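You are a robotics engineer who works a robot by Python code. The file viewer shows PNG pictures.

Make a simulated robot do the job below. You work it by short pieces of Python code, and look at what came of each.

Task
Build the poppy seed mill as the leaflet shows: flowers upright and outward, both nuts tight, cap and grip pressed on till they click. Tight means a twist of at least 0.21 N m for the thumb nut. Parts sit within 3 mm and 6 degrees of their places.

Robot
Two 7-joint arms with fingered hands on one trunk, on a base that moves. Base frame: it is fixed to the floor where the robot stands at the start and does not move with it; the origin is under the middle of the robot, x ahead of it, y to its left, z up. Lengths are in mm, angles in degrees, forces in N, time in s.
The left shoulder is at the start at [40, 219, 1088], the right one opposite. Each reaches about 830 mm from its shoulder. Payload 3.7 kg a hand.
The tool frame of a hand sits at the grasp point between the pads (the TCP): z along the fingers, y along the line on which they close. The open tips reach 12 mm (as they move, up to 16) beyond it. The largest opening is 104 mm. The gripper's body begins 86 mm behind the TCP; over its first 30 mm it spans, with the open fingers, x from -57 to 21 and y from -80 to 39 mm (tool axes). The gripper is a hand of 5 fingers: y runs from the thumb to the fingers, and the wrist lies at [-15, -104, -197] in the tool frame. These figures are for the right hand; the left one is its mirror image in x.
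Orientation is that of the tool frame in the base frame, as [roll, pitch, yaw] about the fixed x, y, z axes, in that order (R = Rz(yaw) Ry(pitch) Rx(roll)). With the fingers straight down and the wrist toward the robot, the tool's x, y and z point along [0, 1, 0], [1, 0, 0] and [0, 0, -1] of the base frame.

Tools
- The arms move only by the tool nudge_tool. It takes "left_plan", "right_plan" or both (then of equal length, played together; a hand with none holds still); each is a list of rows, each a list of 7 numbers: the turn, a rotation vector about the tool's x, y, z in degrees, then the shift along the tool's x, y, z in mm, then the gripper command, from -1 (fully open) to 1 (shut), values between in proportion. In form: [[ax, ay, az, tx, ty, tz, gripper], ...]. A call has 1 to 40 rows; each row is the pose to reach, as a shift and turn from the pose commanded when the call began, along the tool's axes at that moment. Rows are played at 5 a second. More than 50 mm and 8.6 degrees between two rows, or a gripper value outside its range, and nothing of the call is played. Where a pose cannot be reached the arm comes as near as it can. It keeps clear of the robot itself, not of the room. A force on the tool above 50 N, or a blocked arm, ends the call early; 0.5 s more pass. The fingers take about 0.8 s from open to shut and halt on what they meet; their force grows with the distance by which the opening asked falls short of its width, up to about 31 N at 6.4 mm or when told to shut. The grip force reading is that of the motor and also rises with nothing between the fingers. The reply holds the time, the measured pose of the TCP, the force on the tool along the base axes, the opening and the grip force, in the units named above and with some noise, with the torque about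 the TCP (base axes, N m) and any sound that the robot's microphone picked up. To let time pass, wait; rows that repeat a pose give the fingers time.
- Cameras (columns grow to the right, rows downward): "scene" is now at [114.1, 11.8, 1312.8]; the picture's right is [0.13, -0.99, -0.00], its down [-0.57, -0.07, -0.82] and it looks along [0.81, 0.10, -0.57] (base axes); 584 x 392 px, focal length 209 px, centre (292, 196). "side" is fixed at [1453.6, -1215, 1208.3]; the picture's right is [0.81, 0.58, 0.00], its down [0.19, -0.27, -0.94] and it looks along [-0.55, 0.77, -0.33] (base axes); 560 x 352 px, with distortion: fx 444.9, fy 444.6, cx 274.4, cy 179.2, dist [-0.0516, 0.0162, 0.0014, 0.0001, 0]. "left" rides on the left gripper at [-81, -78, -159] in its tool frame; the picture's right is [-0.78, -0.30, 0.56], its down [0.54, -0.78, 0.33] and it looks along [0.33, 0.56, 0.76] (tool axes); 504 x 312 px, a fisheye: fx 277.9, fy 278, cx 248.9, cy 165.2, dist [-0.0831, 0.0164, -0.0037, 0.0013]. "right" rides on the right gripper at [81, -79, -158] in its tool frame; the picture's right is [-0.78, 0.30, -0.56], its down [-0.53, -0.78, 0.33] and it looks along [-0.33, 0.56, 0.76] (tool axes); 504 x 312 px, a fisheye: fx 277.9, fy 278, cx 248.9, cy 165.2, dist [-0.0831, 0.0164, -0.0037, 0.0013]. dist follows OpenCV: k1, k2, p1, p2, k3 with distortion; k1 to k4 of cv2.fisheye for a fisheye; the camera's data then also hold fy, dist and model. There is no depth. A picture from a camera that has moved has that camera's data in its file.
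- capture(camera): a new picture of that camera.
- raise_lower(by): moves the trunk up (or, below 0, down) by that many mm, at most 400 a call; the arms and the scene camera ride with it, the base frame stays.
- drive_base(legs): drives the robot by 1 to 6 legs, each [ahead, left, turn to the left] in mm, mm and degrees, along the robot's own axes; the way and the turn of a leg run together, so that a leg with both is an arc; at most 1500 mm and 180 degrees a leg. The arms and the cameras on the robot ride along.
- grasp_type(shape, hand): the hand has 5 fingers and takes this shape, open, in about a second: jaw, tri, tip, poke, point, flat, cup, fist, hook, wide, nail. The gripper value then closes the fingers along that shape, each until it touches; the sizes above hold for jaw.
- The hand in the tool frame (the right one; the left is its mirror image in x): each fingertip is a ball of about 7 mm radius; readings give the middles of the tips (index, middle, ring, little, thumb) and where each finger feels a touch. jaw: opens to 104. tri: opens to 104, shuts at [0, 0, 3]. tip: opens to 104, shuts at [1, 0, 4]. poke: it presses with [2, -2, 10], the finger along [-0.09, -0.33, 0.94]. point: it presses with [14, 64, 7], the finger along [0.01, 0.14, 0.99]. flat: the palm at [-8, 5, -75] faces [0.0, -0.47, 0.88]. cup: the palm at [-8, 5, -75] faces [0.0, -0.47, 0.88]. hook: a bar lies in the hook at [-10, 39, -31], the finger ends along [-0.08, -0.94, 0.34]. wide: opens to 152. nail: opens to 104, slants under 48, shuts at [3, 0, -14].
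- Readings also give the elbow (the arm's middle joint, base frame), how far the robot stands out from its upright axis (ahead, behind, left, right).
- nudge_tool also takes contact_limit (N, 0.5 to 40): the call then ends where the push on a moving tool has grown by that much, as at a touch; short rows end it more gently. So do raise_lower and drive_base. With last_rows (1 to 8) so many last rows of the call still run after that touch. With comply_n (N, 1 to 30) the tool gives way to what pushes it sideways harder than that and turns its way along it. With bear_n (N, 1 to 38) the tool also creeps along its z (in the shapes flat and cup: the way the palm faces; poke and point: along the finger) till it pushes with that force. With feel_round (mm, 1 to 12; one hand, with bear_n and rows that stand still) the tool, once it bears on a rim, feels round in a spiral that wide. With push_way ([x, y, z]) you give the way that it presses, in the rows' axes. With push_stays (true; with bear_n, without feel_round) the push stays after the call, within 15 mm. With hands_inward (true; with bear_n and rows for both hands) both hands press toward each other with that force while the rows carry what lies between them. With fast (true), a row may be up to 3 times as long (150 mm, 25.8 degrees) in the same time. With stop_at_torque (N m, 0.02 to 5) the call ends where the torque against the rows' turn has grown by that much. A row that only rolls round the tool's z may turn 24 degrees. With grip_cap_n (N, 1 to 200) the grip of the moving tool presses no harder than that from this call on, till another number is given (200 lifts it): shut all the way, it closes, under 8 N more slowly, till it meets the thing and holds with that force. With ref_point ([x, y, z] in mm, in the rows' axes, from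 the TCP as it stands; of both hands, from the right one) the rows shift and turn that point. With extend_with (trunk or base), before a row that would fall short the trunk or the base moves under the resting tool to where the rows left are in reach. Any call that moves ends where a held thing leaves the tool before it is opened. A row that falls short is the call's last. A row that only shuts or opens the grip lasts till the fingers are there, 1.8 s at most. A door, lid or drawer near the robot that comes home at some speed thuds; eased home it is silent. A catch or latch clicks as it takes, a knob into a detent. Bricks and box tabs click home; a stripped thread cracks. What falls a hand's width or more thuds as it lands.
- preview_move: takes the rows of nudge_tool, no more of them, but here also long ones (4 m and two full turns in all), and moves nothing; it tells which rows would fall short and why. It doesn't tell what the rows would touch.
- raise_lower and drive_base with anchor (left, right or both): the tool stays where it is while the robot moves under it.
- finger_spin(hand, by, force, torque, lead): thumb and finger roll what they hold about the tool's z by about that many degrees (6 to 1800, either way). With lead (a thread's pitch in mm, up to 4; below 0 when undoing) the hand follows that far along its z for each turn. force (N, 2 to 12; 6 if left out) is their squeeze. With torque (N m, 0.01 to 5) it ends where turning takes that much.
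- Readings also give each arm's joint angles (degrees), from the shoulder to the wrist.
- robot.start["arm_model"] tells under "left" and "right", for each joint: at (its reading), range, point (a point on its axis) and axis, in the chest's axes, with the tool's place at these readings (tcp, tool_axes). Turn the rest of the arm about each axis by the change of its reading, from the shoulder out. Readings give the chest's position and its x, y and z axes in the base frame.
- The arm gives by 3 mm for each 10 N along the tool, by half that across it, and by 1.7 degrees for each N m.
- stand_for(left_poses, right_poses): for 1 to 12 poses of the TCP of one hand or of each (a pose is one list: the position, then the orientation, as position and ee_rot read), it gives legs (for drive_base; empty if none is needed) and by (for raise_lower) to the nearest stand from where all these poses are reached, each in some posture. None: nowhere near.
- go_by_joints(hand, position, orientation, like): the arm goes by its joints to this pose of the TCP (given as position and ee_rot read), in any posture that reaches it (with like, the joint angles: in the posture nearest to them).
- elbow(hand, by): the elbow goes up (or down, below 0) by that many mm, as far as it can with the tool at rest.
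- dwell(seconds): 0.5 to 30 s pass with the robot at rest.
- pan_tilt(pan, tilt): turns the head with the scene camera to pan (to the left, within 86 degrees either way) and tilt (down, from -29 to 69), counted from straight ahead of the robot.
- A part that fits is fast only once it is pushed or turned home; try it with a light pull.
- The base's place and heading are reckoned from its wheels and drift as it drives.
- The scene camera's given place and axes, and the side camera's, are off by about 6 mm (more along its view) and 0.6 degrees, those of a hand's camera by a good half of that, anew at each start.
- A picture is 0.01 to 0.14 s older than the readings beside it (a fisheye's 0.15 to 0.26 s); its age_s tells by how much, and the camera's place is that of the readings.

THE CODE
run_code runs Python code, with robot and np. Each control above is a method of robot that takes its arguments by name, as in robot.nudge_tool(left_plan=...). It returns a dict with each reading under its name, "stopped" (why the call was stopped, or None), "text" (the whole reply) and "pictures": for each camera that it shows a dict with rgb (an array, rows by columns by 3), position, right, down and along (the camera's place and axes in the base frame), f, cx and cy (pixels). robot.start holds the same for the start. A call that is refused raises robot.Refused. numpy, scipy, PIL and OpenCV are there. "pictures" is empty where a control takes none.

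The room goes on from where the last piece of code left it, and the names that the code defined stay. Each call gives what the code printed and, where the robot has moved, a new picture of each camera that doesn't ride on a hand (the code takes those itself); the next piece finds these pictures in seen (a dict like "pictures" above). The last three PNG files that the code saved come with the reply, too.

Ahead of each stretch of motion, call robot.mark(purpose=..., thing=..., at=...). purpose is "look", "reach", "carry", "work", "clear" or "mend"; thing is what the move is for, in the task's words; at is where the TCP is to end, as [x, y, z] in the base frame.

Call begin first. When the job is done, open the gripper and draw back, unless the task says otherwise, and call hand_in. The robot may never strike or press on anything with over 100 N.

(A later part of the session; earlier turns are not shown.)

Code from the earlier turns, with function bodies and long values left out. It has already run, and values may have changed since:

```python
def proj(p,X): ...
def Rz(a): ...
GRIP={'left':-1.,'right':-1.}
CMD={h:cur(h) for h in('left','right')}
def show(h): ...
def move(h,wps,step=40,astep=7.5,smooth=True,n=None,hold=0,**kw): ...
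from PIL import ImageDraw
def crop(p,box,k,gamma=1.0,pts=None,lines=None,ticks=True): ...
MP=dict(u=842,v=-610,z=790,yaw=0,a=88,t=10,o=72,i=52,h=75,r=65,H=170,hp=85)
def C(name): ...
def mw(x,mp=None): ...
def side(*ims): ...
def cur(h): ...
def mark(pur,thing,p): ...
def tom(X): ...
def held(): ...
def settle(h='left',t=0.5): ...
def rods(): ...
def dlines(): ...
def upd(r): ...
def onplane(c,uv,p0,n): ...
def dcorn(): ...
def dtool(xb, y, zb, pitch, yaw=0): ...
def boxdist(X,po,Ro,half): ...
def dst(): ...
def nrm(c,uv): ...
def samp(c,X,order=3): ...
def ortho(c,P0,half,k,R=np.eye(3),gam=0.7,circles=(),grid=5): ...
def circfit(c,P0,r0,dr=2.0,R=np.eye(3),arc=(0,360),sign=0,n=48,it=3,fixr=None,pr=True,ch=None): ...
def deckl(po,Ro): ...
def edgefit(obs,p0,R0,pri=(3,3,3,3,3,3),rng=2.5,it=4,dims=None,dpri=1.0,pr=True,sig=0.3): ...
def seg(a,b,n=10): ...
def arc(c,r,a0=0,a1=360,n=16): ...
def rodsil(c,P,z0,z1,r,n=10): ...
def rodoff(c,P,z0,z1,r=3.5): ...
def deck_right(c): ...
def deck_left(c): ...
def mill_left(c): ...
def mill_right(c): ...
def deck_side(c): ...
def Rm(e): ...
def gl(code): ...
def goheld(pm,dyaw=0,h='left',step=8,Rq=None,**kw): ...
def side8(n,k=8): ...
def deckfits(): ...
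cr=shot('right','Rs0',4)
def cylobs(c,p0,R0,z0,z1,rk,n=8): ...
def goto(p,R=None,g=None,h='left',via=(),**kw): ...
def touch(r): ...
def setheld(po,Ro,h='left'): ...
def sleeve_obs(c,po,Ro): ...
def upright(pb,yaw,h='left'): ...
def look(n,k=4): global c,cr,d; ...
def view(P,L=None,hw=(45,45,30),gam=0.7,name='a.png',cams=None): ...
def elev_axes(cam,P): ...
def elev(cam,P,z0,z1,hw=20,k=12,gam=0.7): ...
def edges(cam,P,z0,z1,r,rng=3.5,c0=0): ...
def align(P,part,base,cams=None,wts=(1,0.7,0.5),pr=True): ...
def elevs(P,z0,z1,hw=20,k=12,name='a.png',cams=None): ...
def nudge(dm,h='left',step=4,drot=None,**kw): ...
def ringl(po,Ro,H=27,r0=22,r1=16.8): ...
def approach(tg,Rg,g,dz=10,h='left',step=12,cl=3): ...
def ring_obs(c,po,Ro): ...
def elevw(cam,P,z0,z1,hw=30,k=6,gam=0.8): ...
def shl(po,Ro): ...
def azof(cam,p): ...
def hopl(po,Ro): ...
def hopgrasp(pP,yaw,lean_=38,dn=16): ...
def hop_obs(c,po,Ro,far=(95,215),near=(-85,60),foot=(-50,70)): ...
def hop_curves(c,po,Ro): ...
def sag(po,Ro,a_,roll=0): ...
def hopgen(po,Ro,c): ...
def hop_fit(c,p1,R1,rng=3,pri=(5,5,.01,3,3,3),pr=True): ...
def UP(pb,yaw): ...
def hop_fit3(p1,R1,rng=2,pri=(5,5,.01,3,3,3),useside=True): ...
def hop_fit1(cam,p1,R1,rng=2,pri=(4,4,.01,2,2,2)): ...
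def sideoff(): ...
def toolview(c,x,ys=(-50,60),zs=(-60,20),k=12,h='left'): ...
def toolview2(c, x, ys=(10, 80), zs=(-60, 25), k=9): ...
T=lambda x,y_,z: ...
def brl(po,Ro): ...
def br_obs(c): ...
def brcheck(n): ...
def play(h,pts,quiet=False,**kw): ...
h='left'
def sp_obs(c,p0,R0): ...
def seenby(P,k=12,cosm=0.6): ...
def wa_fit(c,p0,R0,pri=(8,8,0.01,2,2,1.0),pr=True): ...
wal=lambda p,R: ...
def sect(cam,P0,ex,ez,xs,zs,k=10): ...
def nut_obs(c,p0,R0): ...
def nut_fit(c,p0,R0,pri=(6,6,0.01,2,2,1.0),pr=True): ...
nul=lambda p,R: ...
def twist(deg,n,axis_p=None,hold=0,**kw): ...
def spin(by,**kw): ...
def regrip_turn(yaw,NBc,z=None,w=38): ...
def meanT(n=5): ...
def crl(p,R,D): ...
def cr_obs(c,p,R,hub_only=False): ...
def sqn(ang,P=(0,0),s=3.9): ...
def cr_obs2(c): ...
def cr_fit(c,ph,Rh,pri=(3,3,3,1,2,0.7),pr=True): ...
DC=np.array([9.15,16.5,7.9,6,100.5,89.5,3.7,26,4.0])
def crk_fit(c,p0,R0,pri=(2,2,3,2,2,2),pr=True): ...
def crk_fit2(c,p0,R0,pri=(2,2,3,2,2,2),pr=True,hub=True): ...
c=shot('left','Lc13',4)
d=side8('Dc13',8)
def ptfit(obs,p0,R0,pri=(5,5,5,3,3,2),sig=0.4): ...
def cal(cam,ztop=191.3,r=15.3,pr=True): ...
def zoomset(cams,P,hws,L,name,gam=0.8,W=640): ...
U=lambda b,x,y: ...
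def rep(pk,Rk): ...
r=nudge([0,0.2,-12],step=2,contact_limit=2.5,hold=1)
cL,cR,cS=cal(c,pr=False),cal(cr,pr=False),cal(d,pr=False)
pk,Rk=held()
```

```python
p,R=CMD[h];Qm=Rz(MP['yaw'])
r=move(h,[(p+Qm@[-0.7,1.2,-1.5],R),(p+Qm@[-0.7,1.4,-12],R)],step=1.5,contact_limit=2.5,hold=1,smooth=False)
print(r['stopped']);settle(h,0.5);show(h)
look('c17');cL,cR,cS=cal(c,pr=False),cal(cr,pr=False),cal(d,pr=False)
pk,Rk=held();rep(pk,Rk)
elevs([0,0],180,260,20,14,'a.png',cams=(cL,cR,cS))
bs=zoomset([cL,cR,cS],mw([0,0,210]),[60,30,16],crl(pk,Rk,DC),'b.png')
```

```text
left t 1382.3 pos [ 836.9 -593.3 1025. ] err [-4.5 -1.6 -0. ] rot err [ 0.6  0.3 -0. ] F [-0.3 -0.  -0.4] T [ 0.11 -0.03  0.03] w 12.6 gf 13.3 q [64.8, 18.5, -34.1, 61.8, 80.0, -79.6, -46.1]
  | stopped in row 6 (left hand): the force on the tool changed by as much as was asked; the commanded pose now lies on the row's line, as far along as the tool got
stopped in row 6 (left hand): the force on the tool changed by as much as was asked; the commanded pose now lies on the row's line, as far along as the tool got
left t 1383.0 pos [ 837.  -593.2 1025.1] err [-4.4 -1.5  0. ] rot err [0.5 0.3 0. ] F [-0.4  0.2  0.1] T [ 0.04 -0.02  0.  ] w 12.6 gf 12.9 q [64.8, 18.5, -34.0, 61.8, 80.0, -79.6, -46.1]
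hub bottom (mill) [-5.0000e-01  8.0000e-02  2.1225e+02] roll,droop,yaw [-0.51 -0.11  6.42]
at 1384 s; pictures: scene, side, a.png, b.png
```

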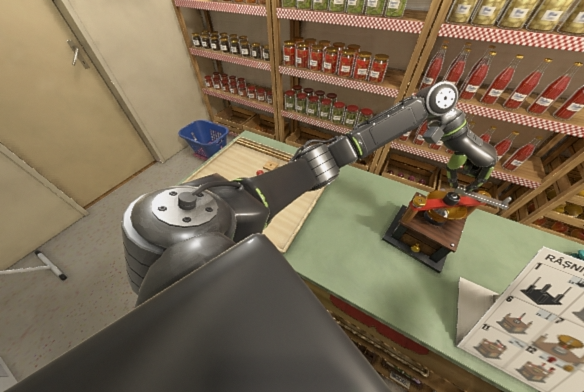

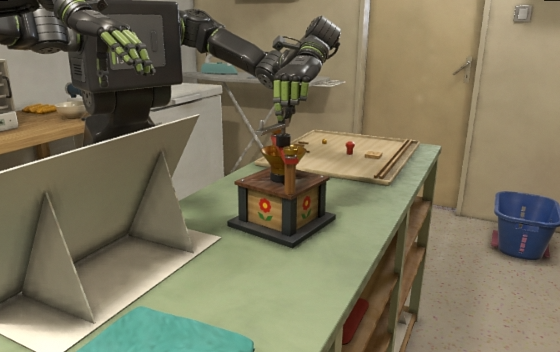

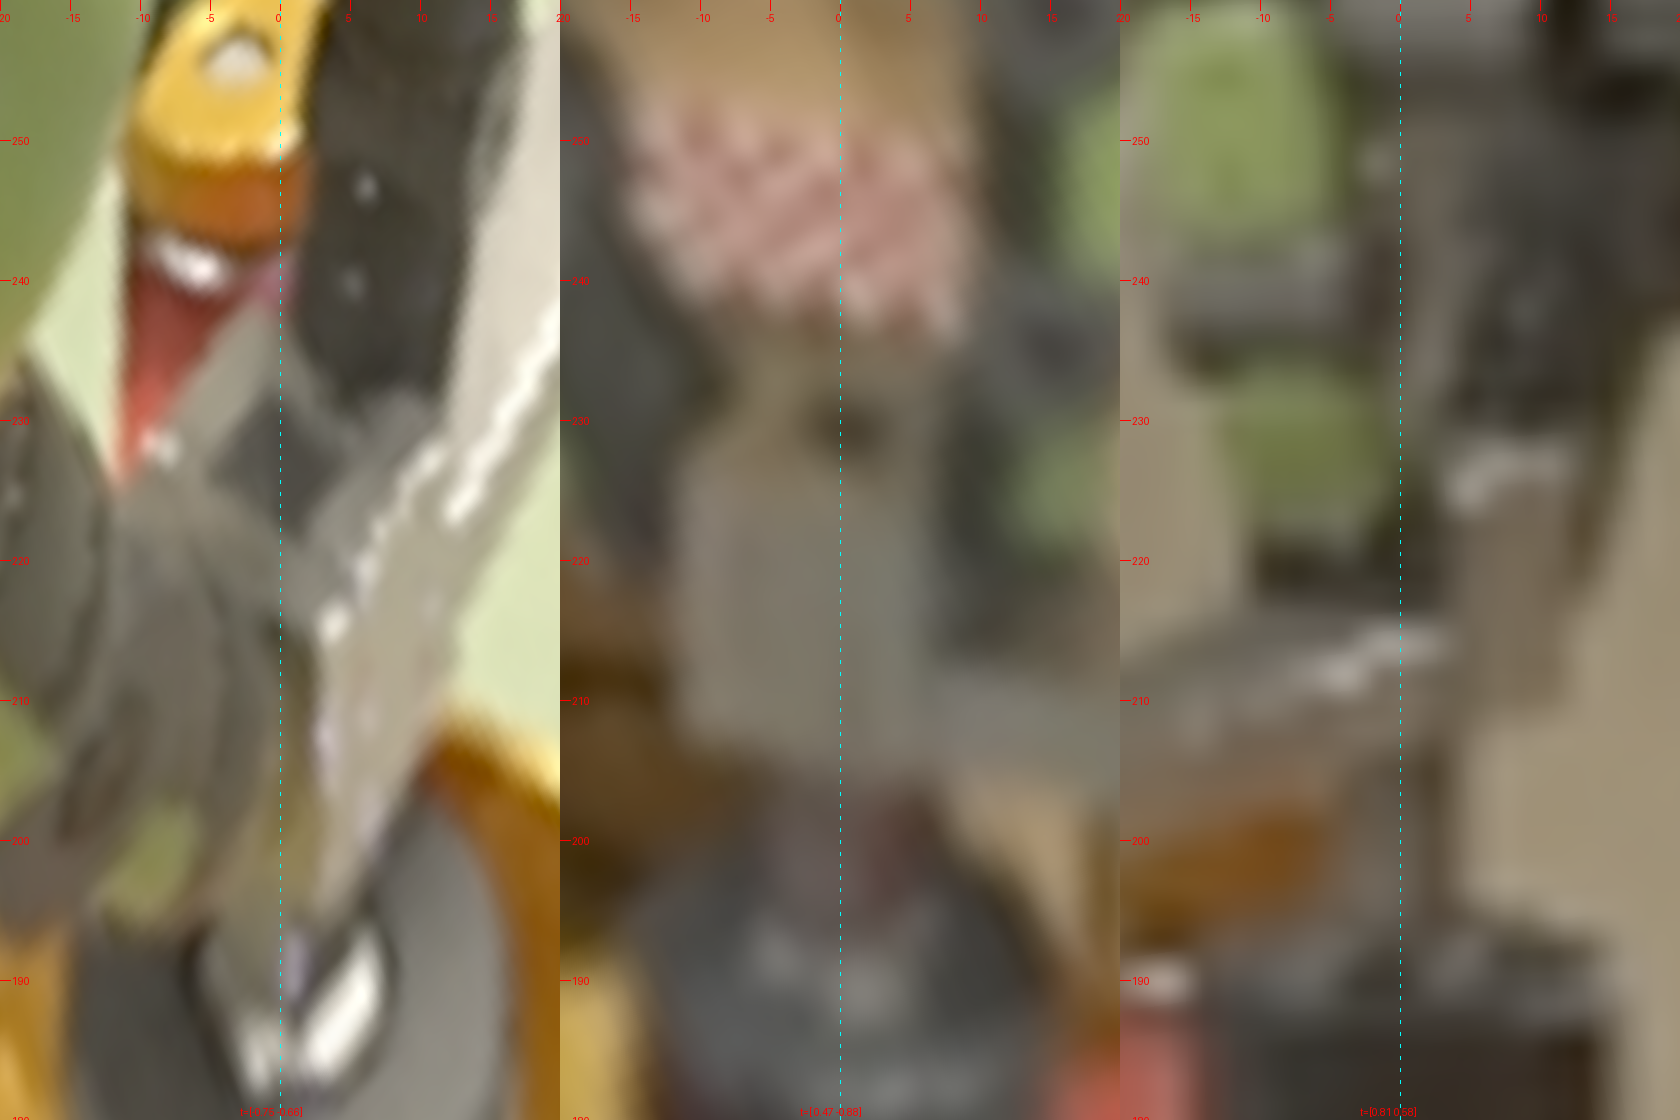

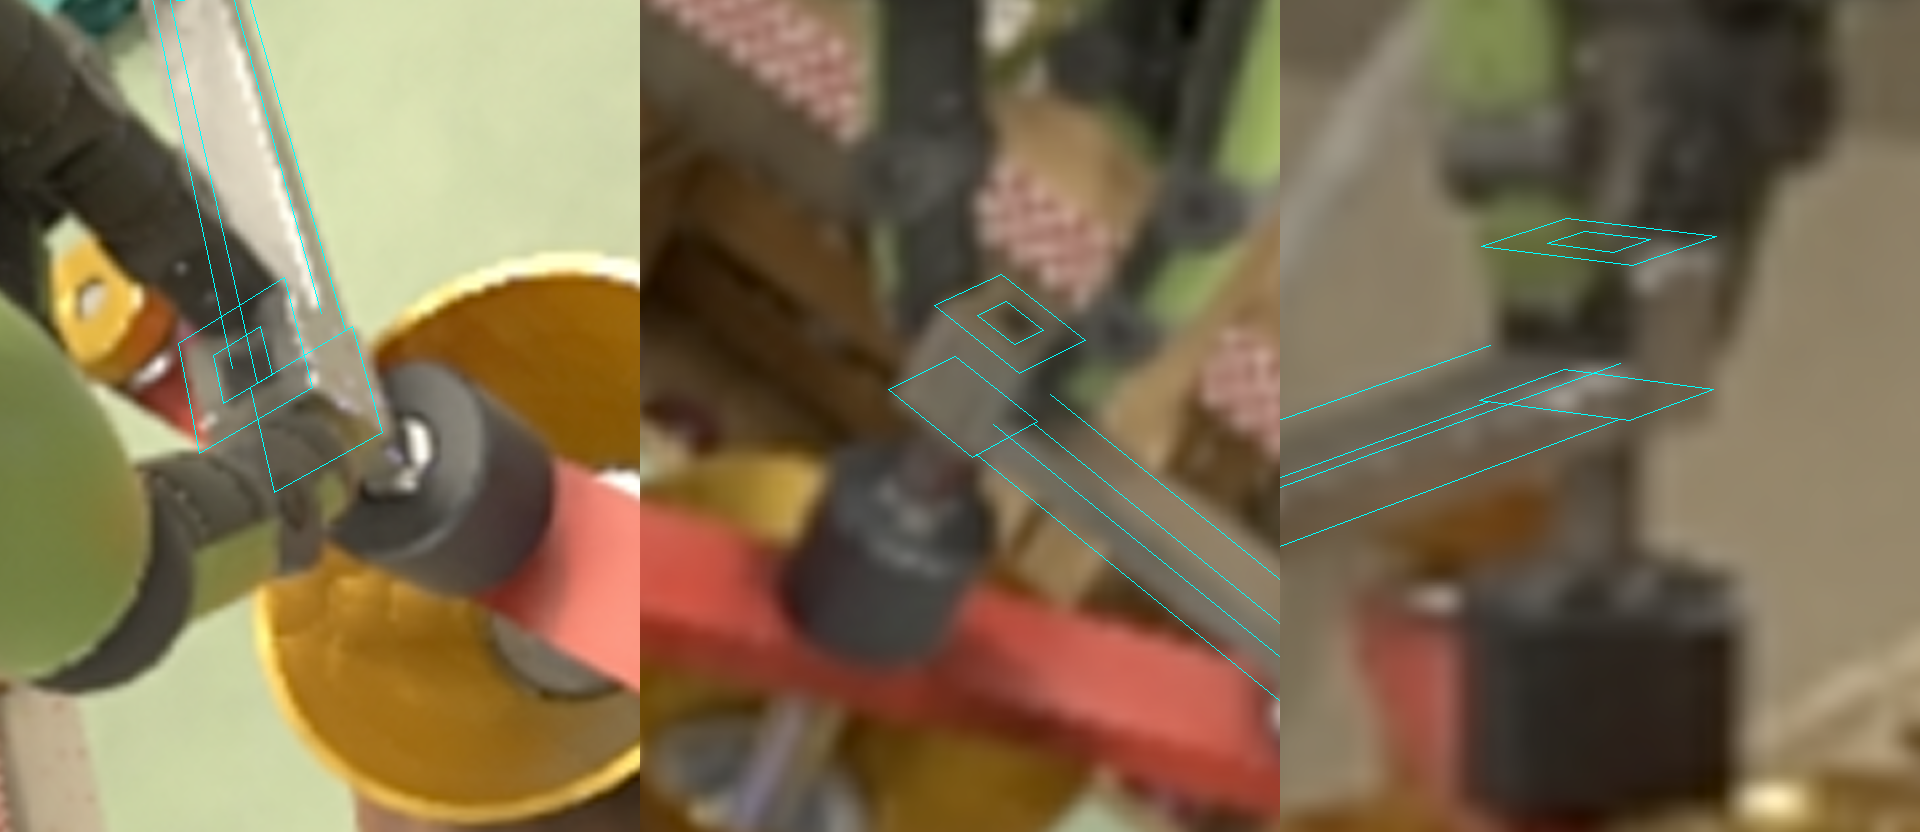

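```python
mark('work','crank',mw([0,0,205]))
p,R=CMD[h];pm_,Rm_=cur(h)
offs=[(-0.4,-0.4,0),(-0.7,-0.7,-1),(-0.9,-0.9,-2),(-0.3,-1.2,0),(0.2,-0.7,2),(-0.5,-0.5,0)]
pts=[]
for x_,y_,w_ in offs:
    D=Rz(w_);pts.append((p+(pk+D@(pm_-pk)-pm_)+Qm@[x_,y_,0],D@R,GRIP[h]))
r=play(h,pts,bear_n=2.5,push_way=[float(x) for x in R.T@[0,0,-1]])
print(r['stopped']);settle(h,0.5);show(h)
look('c18');cL,cR,cS=cal(c,pr=False),cal(cr,pr=False),cal(d,pr=False)
pk,Rk=held();rep(pk,Rk)
elevs([0,0],180,260,20,14,'a.png',cams=(cL,cR,cS))
bs=zoomset([cL,cR,cS],mw([0,0,210]),[60,30,16],crl(pk,Rk,DC),'b.png')
```

```text
left t 1385.8 pos [ 837.  -592.5 1022.1] err [0. 0. 0.] rot err [0. 0. 0.] F [-0.1 -0.9 -1.3] T [0.03 0.   0.02] w 12.4 gf 13.1 q [64.3, 18.6, -33.9, 62.1, 79.9, -79.3, -46.6]
None
left t 1386.5 pos [ 836.9 -592.6 1022.7] err [-0.1 -0.1  0.5] rot err [-0. -0.  0.] F [-0.3 -0.1 -0.8] T [ 0.07 -0.01  0.02] w 12.4 gf 13.1 q [64.3, 18.6, -33.9, 62.2, 79.9, -79.3, -46.6]
hub bottom (mill) [ -0.55   0.73 209.81] roll,droop,yaw [-0.07 -0.29  6.11]
at 1388 s; pictures: scene, side, a.png, b.png
```

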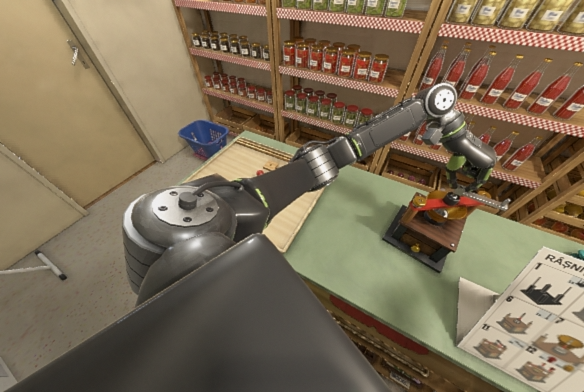

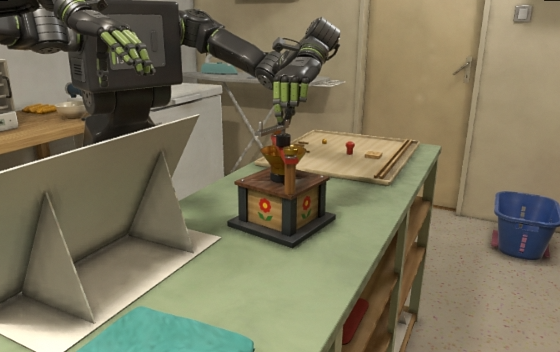

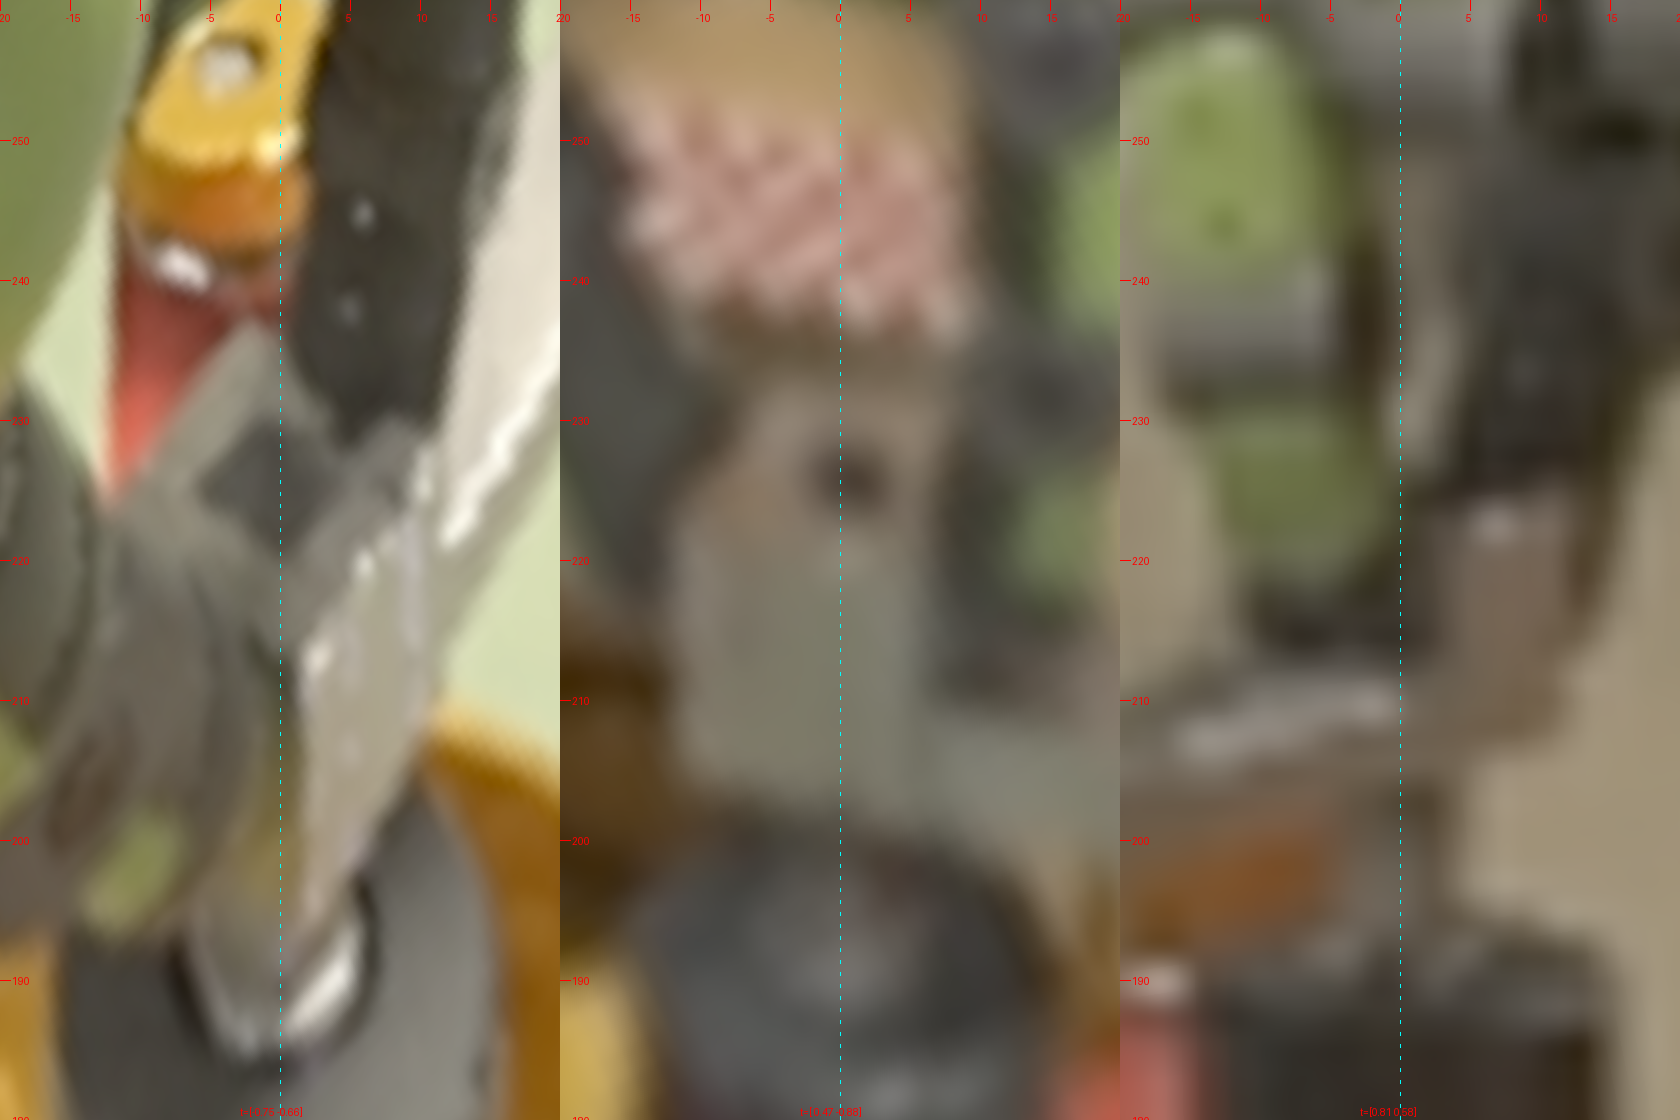

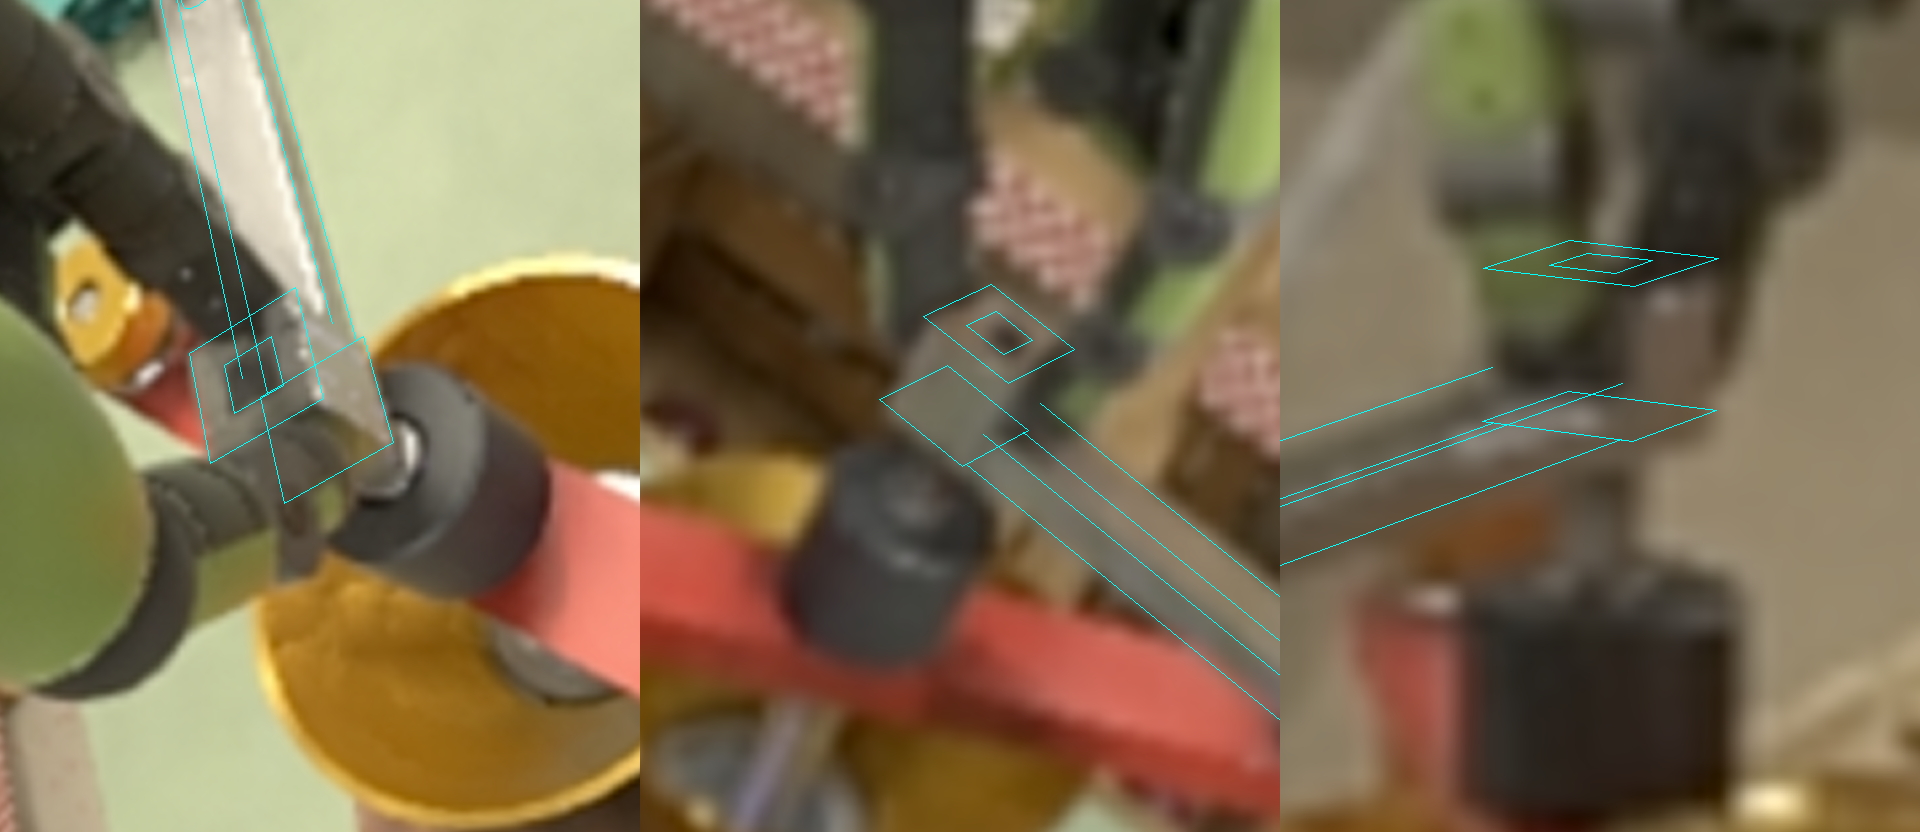

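```python
r=nudge([0.2,-0.3,-20],step=2,contact_limit=3,hold=1)
print(r['stopped']);settle(h,0.5);show(h)
look('c19');cL,cR,cS=cal(c,pr=False),cal(cr,pr=False),cal(d,pr=False)
pk,Rk=held();rep(pk,Rk)
elevs([0,0],170,240,20,14,'a.png',cams=(c,cR,cS))
bs=zoomset([c,cR,cS],mw([0,0,205]),[60,30,16],crl(pk,Rk,DC),'b.png')
```

```text
left t 1392.3 pos [ 836.3 -594.1 1008. ] err [-0.8 -1.4  0. ] rot err [-0.1 -0.1 -0. ] F [-1.   0.6  0.3] T [0.05 0.   0.  ] w 13.0 gf 12.3 q [63.0, 18.4, -34.0, 61.6, 79.6, -78.2, -47.9]
  | stopped in row 11 (left hand): the force on the tool changed by as much as was asked; the commanded pose now lies on the row's line, as far along as the tool got
stopped in row 11 (left hand): the force on the tool changed by as much as was asked; the commanded pose now lies on the row's line, as far along as the tool got
left t 1392.9 pos [ 836.2 -593.8 1008. ] err [-0.9 -1.1  0. ] rot err [-0.1 -0.1 -0. ] F [0.  0.  0.1] T [ 0.06  0.04 -0.03] w 13.0 gf 13.2 q [62.9, 18.4, -34.0, 61.7, 79.6, -78.3, -47.9]
hub bottom (mill) [ -0.96  -0.72 195.13] roll,droop,yaw [-0.04 -0.37  6.09]
at 1394 s; pictures: scene, side, a.png, b.png
```

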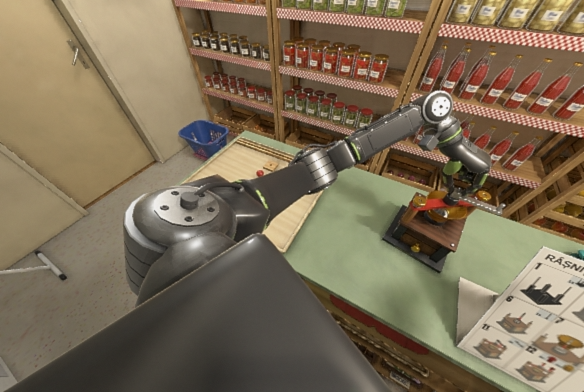

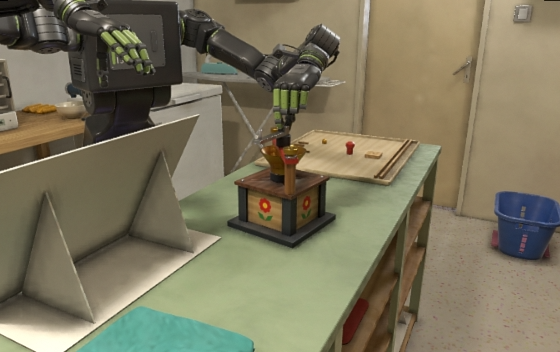

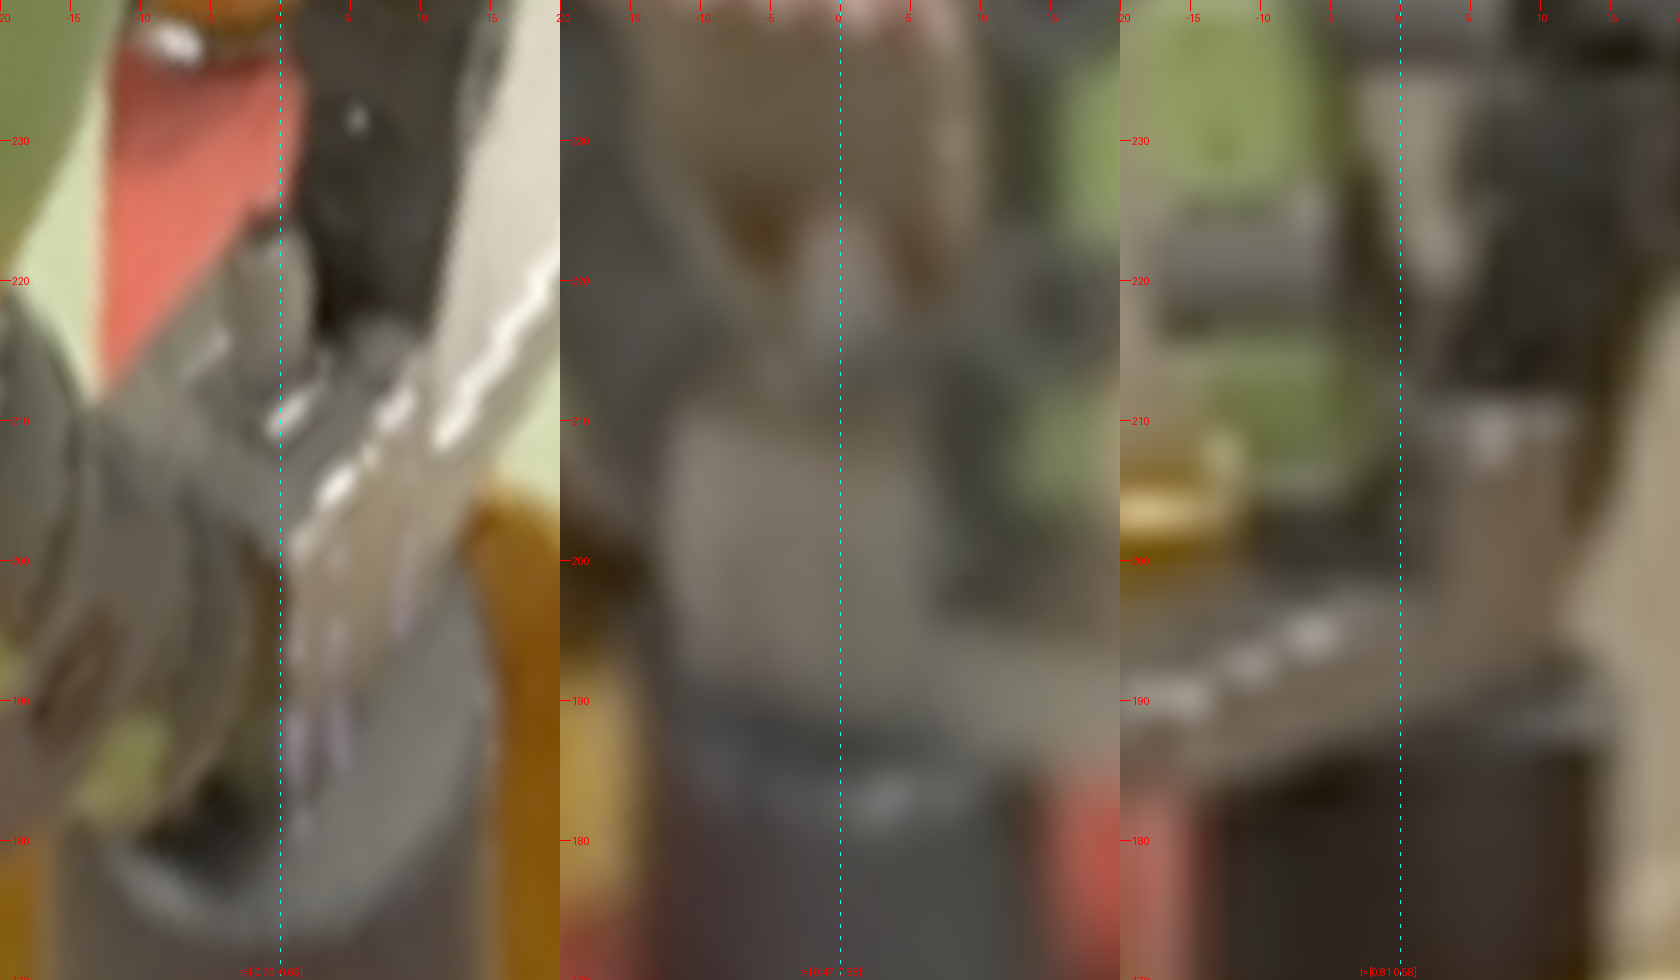

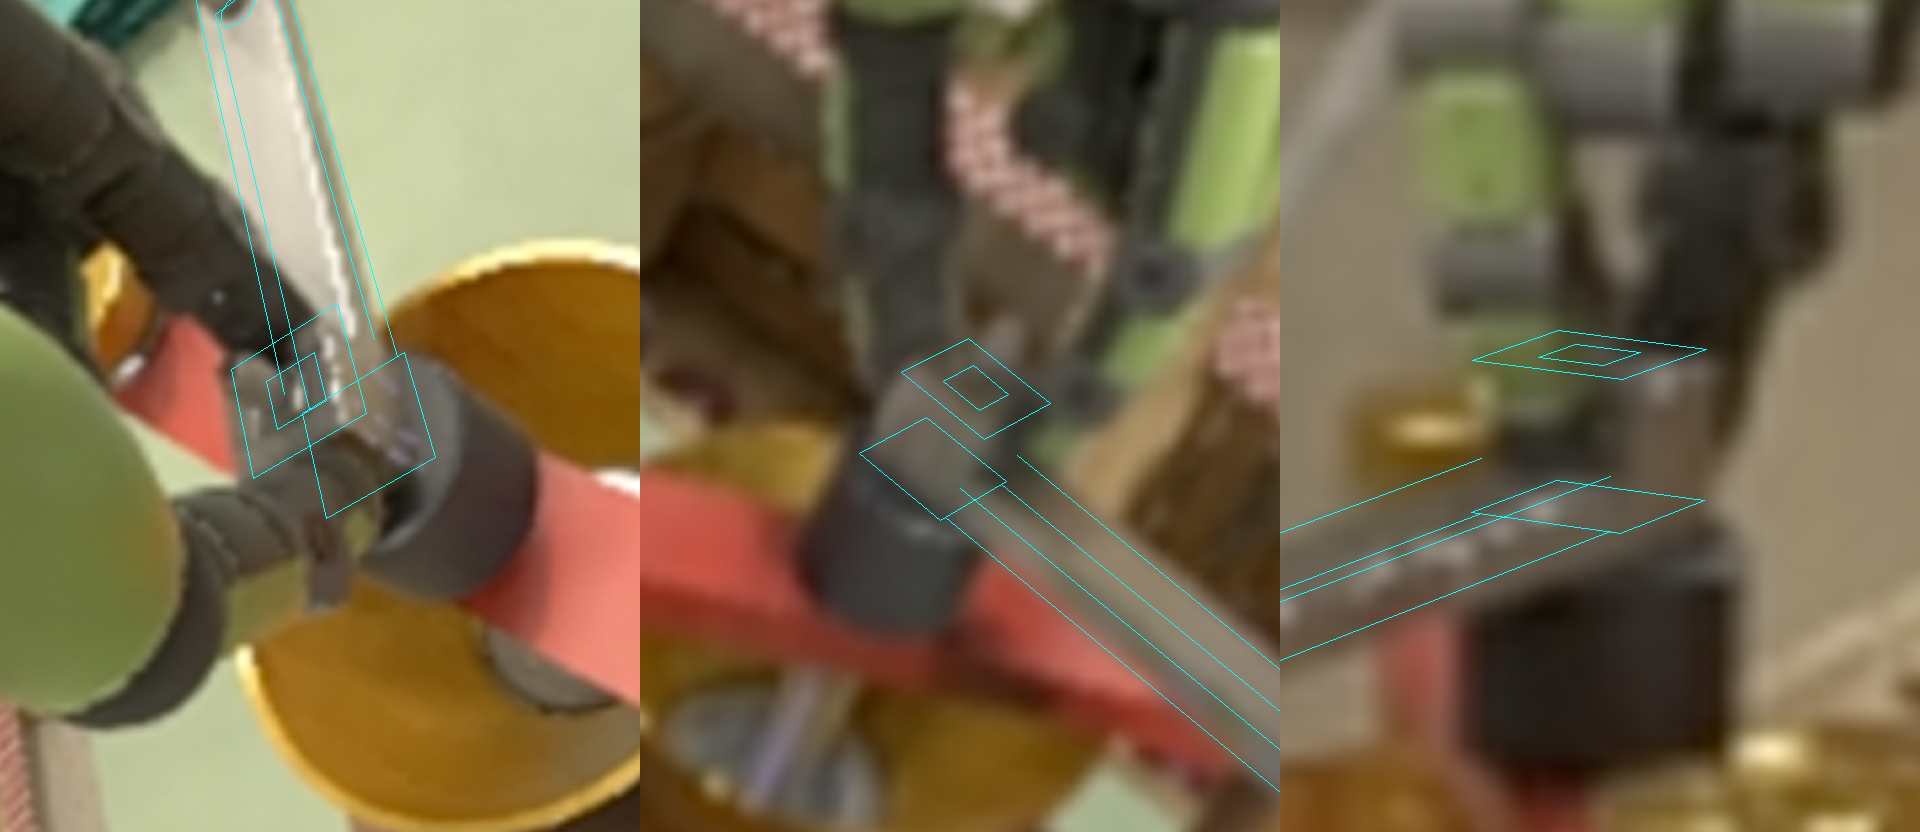

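```python
p,R=CMD[h]
r=twist(-6.0,4,axis_p=pk,hold=2,bear_n=5,push_way=[float(x) for x in R.T@[0,0,-1]])
print(r['stopped']);settle(h,0.5);show(h)
look('c20');cR,cS=cal(cr,pr=False),cal(d,pr=False)
pk,Rk=held();rep(pk,Rk)
elevs([0,0],170,240,20,14,'a.png',cams=(c,cR,cS))
bs=zoomset([c,cR,cS],mw([0,-45,205]),[110,70,36],crl(pk,Rk,DC),'b.png')
```

```text
left t 1397.5 pos [ 836.5 -593.9 1006.7] err [0. 0. 0.] rot err [0. 0. 0.] F [0.2 0.6 4.2] T [0.08 0.01 0.03] w 12.6 gf 12.8 q [65.7, 16.3, -33.9, 54.3, 82.5, -82.0, -56.0]
None
left t 1398.2 pos [ 836.3 -594.  1006.8] err [-0.2 -0.2  0.1] rot err [ 0.  0. -0.] F [-1.5 -0.3  3.7] T [ 0.08 -0.01  0.07] w 12.4 gf 13.3 q [65.7, 16.3, -33.9, 54.3, 82.5, -82.0, -56.0]
hub bottom (mill) [ -1.19  -0.6  193.94] roll,droop,yaw [-0.42 -0.14  0.21]
at 1399 s; pictures: scene, side, a.png, b.png
```

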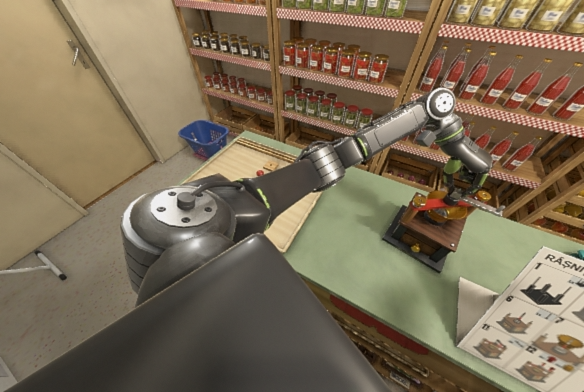

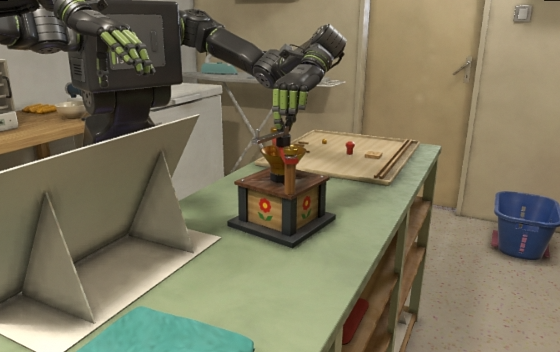

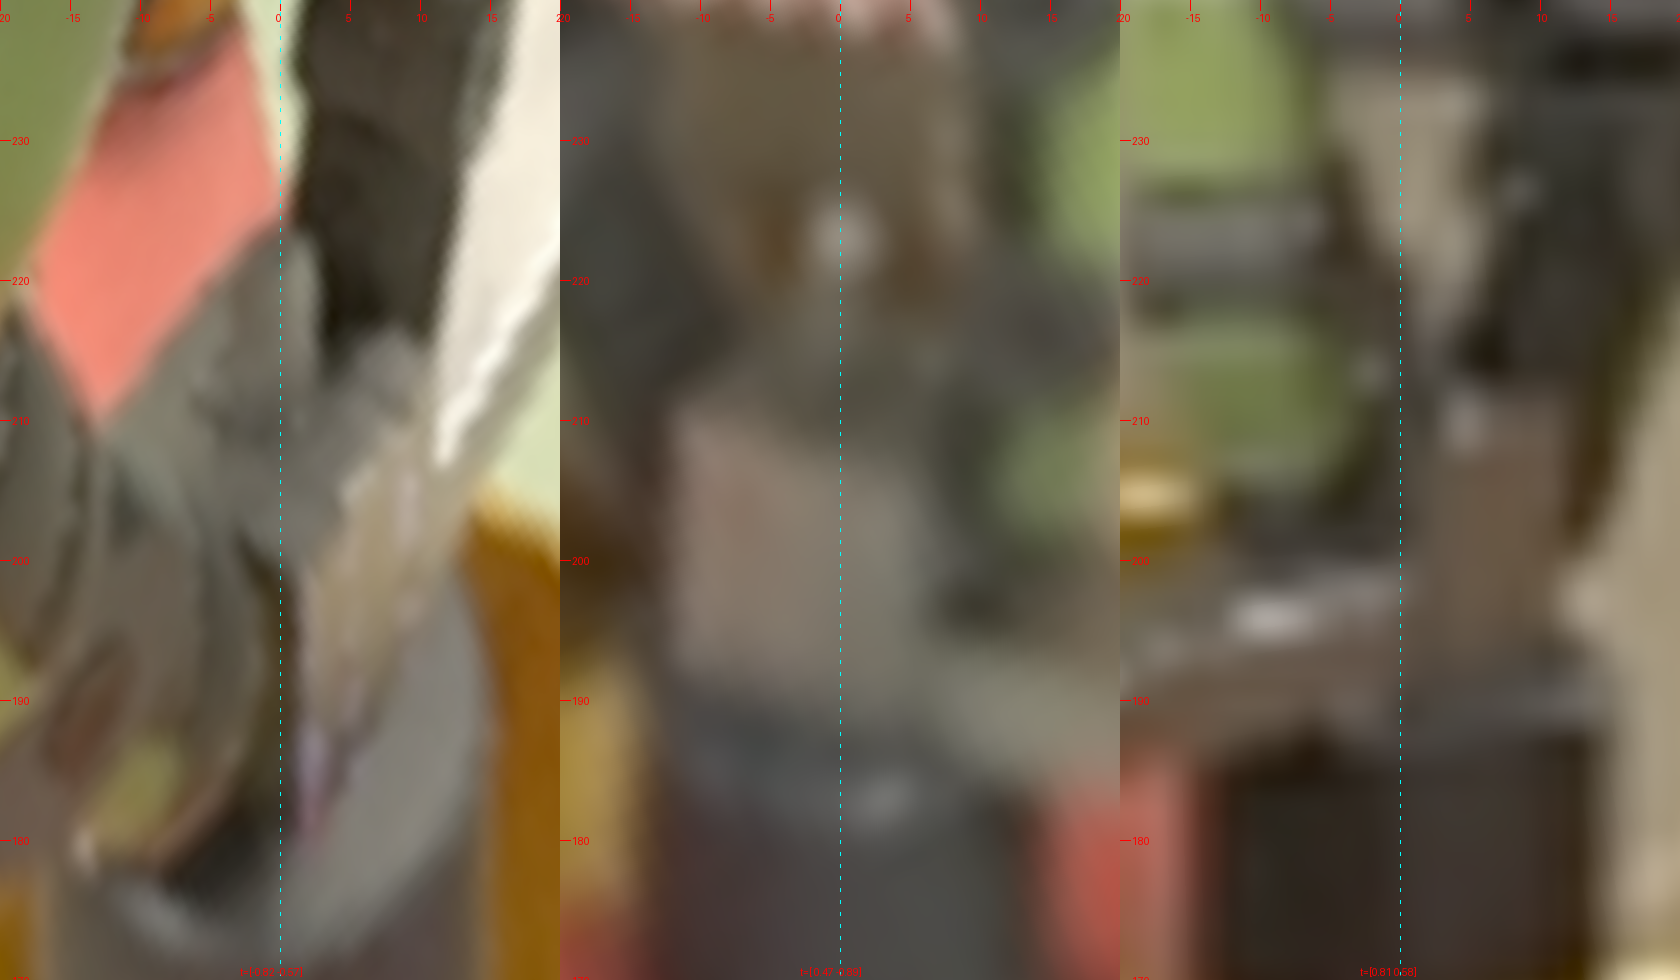

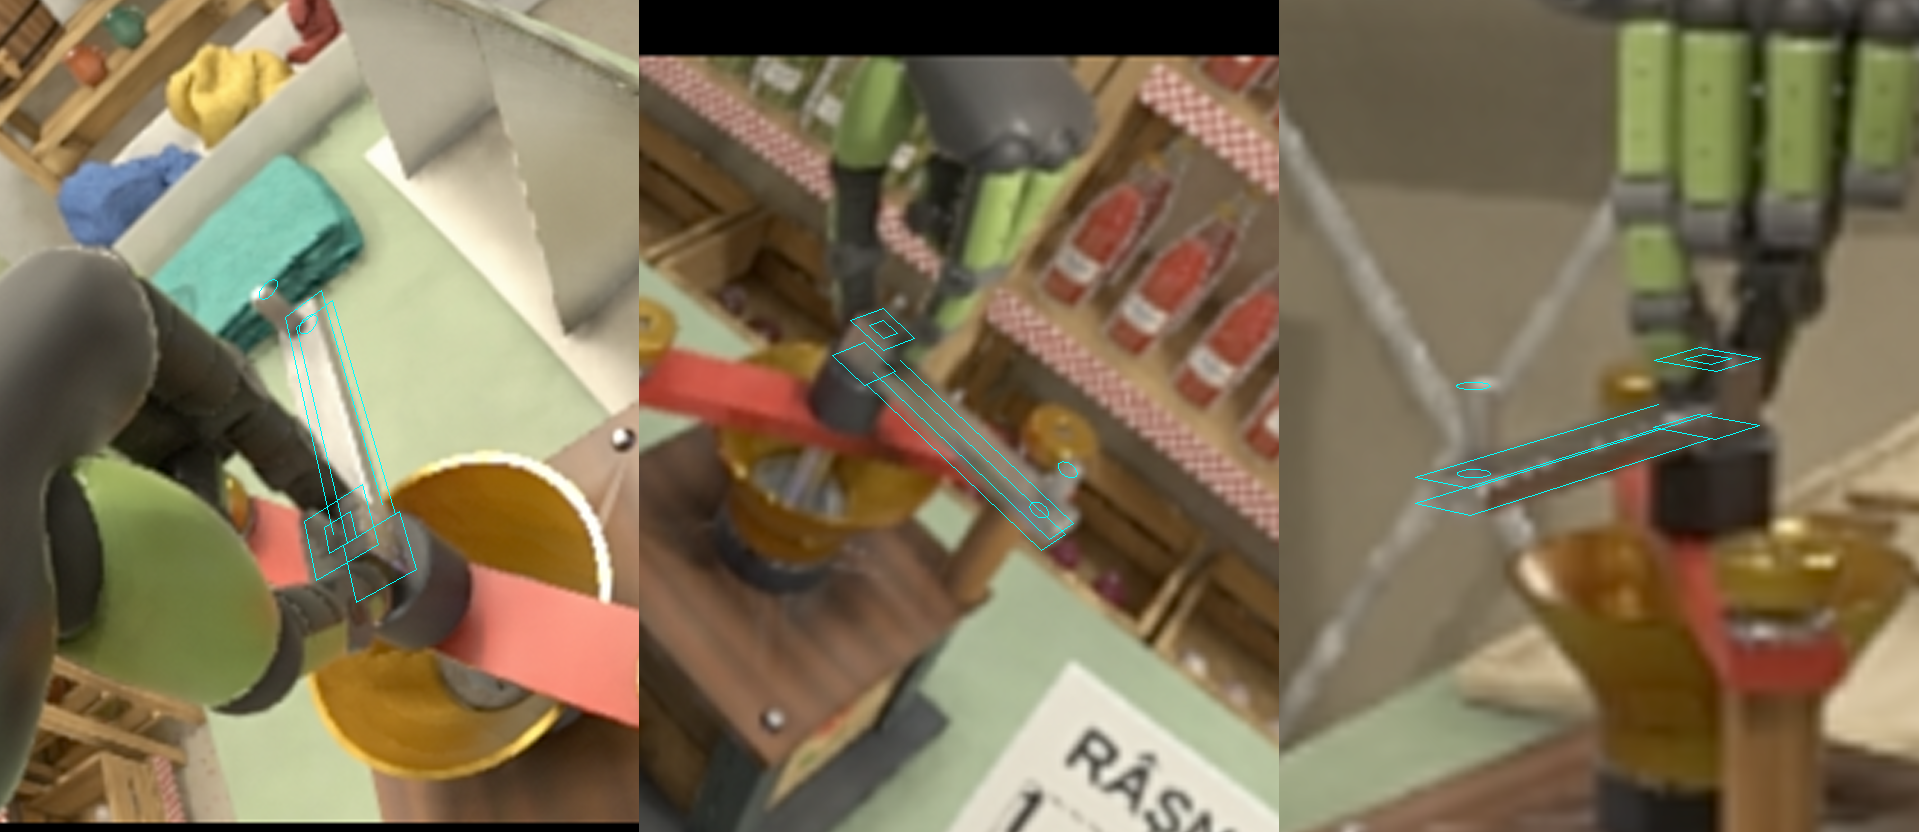

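```python
print(seenby([677,117,797]))
```

```text
[(149, 'Lc6', 423, 133), (149, 'Lc7', 423, 133), (159, 'Lc8', 428, 140), (160, 'Lc11', 361, 247), (161, 'Lc12', 362, 246), (165, 'Lc3', 401, 183), (170, 'Lc10', 361, 247), (170, 'Lc2', 400, 185), (172, 'Lc13', 363, 250), (178, 'Lc4', 402, 189), (184, 'Ld1', 327, 300), (192, 'Lc5', 419, 173)]
at 1399 s; pictures: none, as the robot has not moved
```

```python
def zo(names,P,mm,L=None,W=380,gam=0.8):
    ims=[];bs=[]
    for n in names:
        cam=C(n) if isinstance(n,str) else n
        P=np.array(P,float);u,v=proj(cam,P);w=mm*cam['f']/np.linalg.norm(P-cam['position']);k=W/(2*w)
        im=crop(cam,(u-w,v-w,u+w,v+w),k,gam,lines=L);ImageDraw.Draw(im).text((4,4),n if isinstance(n,str) else '',fill='red');ims.append(im);bs.append((np.array([u-w,v-w]),k))
    return side(*ims),bs
print(seenby([790,15,810],20));print(seenby([677,117,797],24))
im1,b1=zo(['Lc6','Lc11','Lc3','Lc10','Ld1'],[677,117,797],22);im1.save('a.png')
im2,b2=zo([x[1] for x in seenby([790,15,810],20)][:10:2],[790,15,810],38);im2.save('b.png')
```

```text
[(135, 'Lc9', 422, 226), (160, 'Ln1', 332, 196), (160, 'Ln2', 332, 196), (190, 'Ln0', 351, 210), (241, 'Lc11', 285, 77), (242, 'Lc12', 287, 77), (249, 'Lc10', 286, 84), (249, 'Lc13', 291, 86), (250, 'Lc2', 351, 10), (255, 'Lc4', 355, 17), (266, 'Lc1', 369, 38), (270, 'Lc5', 362, 16), (285, 'Lw14', 157, 158), (288, 'Lr1', 461, 71), (289, 'Ld5', 244, 80), (298, 'Ld1', 224, 239), (298, 'Ld6', 249, 87), (298, 'Lw16', 140, 126), (301, 'Ld13', 254, 98), (303, 'Ld2', 234, 237)]
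[(149, 'Lc6', 423, 133), (149, 'Lc7', 423, 133), (159, 'Lc8', 428, 140), (160, 'Lc11', 361, 247), (161, 'Lc12', 362, 246), (165, 'Lc3', 401, 183), (170, 'Lc10', 361, 247), (170, 'Lc2', 400, 185), (172, 'Lc13', 363, 250), (178, 'Lc4', 402, 189), (184, 'Ld1', 327, 300), (192, 'Lc5', 419, 173), (192, 'Ld2', 340, 292), (202, 'Lc1', 414, 204), (212, 'Ld3', 368, 279), (236, 'Ld0', 389, 267), (236, 'Lr0', 376, 178), (248, 'Lr1', 370, 188), (260, 'Ld13', 205, 237), (262, 'Ld5', 209, 229), (268, 'Ls7', 458, 169), (272, 'Ld6', 216, 231), (274, 'Ls8', 451, 184), (274, 'Ls9', 452, 184)]
at 1399 s; pictures: a.png, b.png
```

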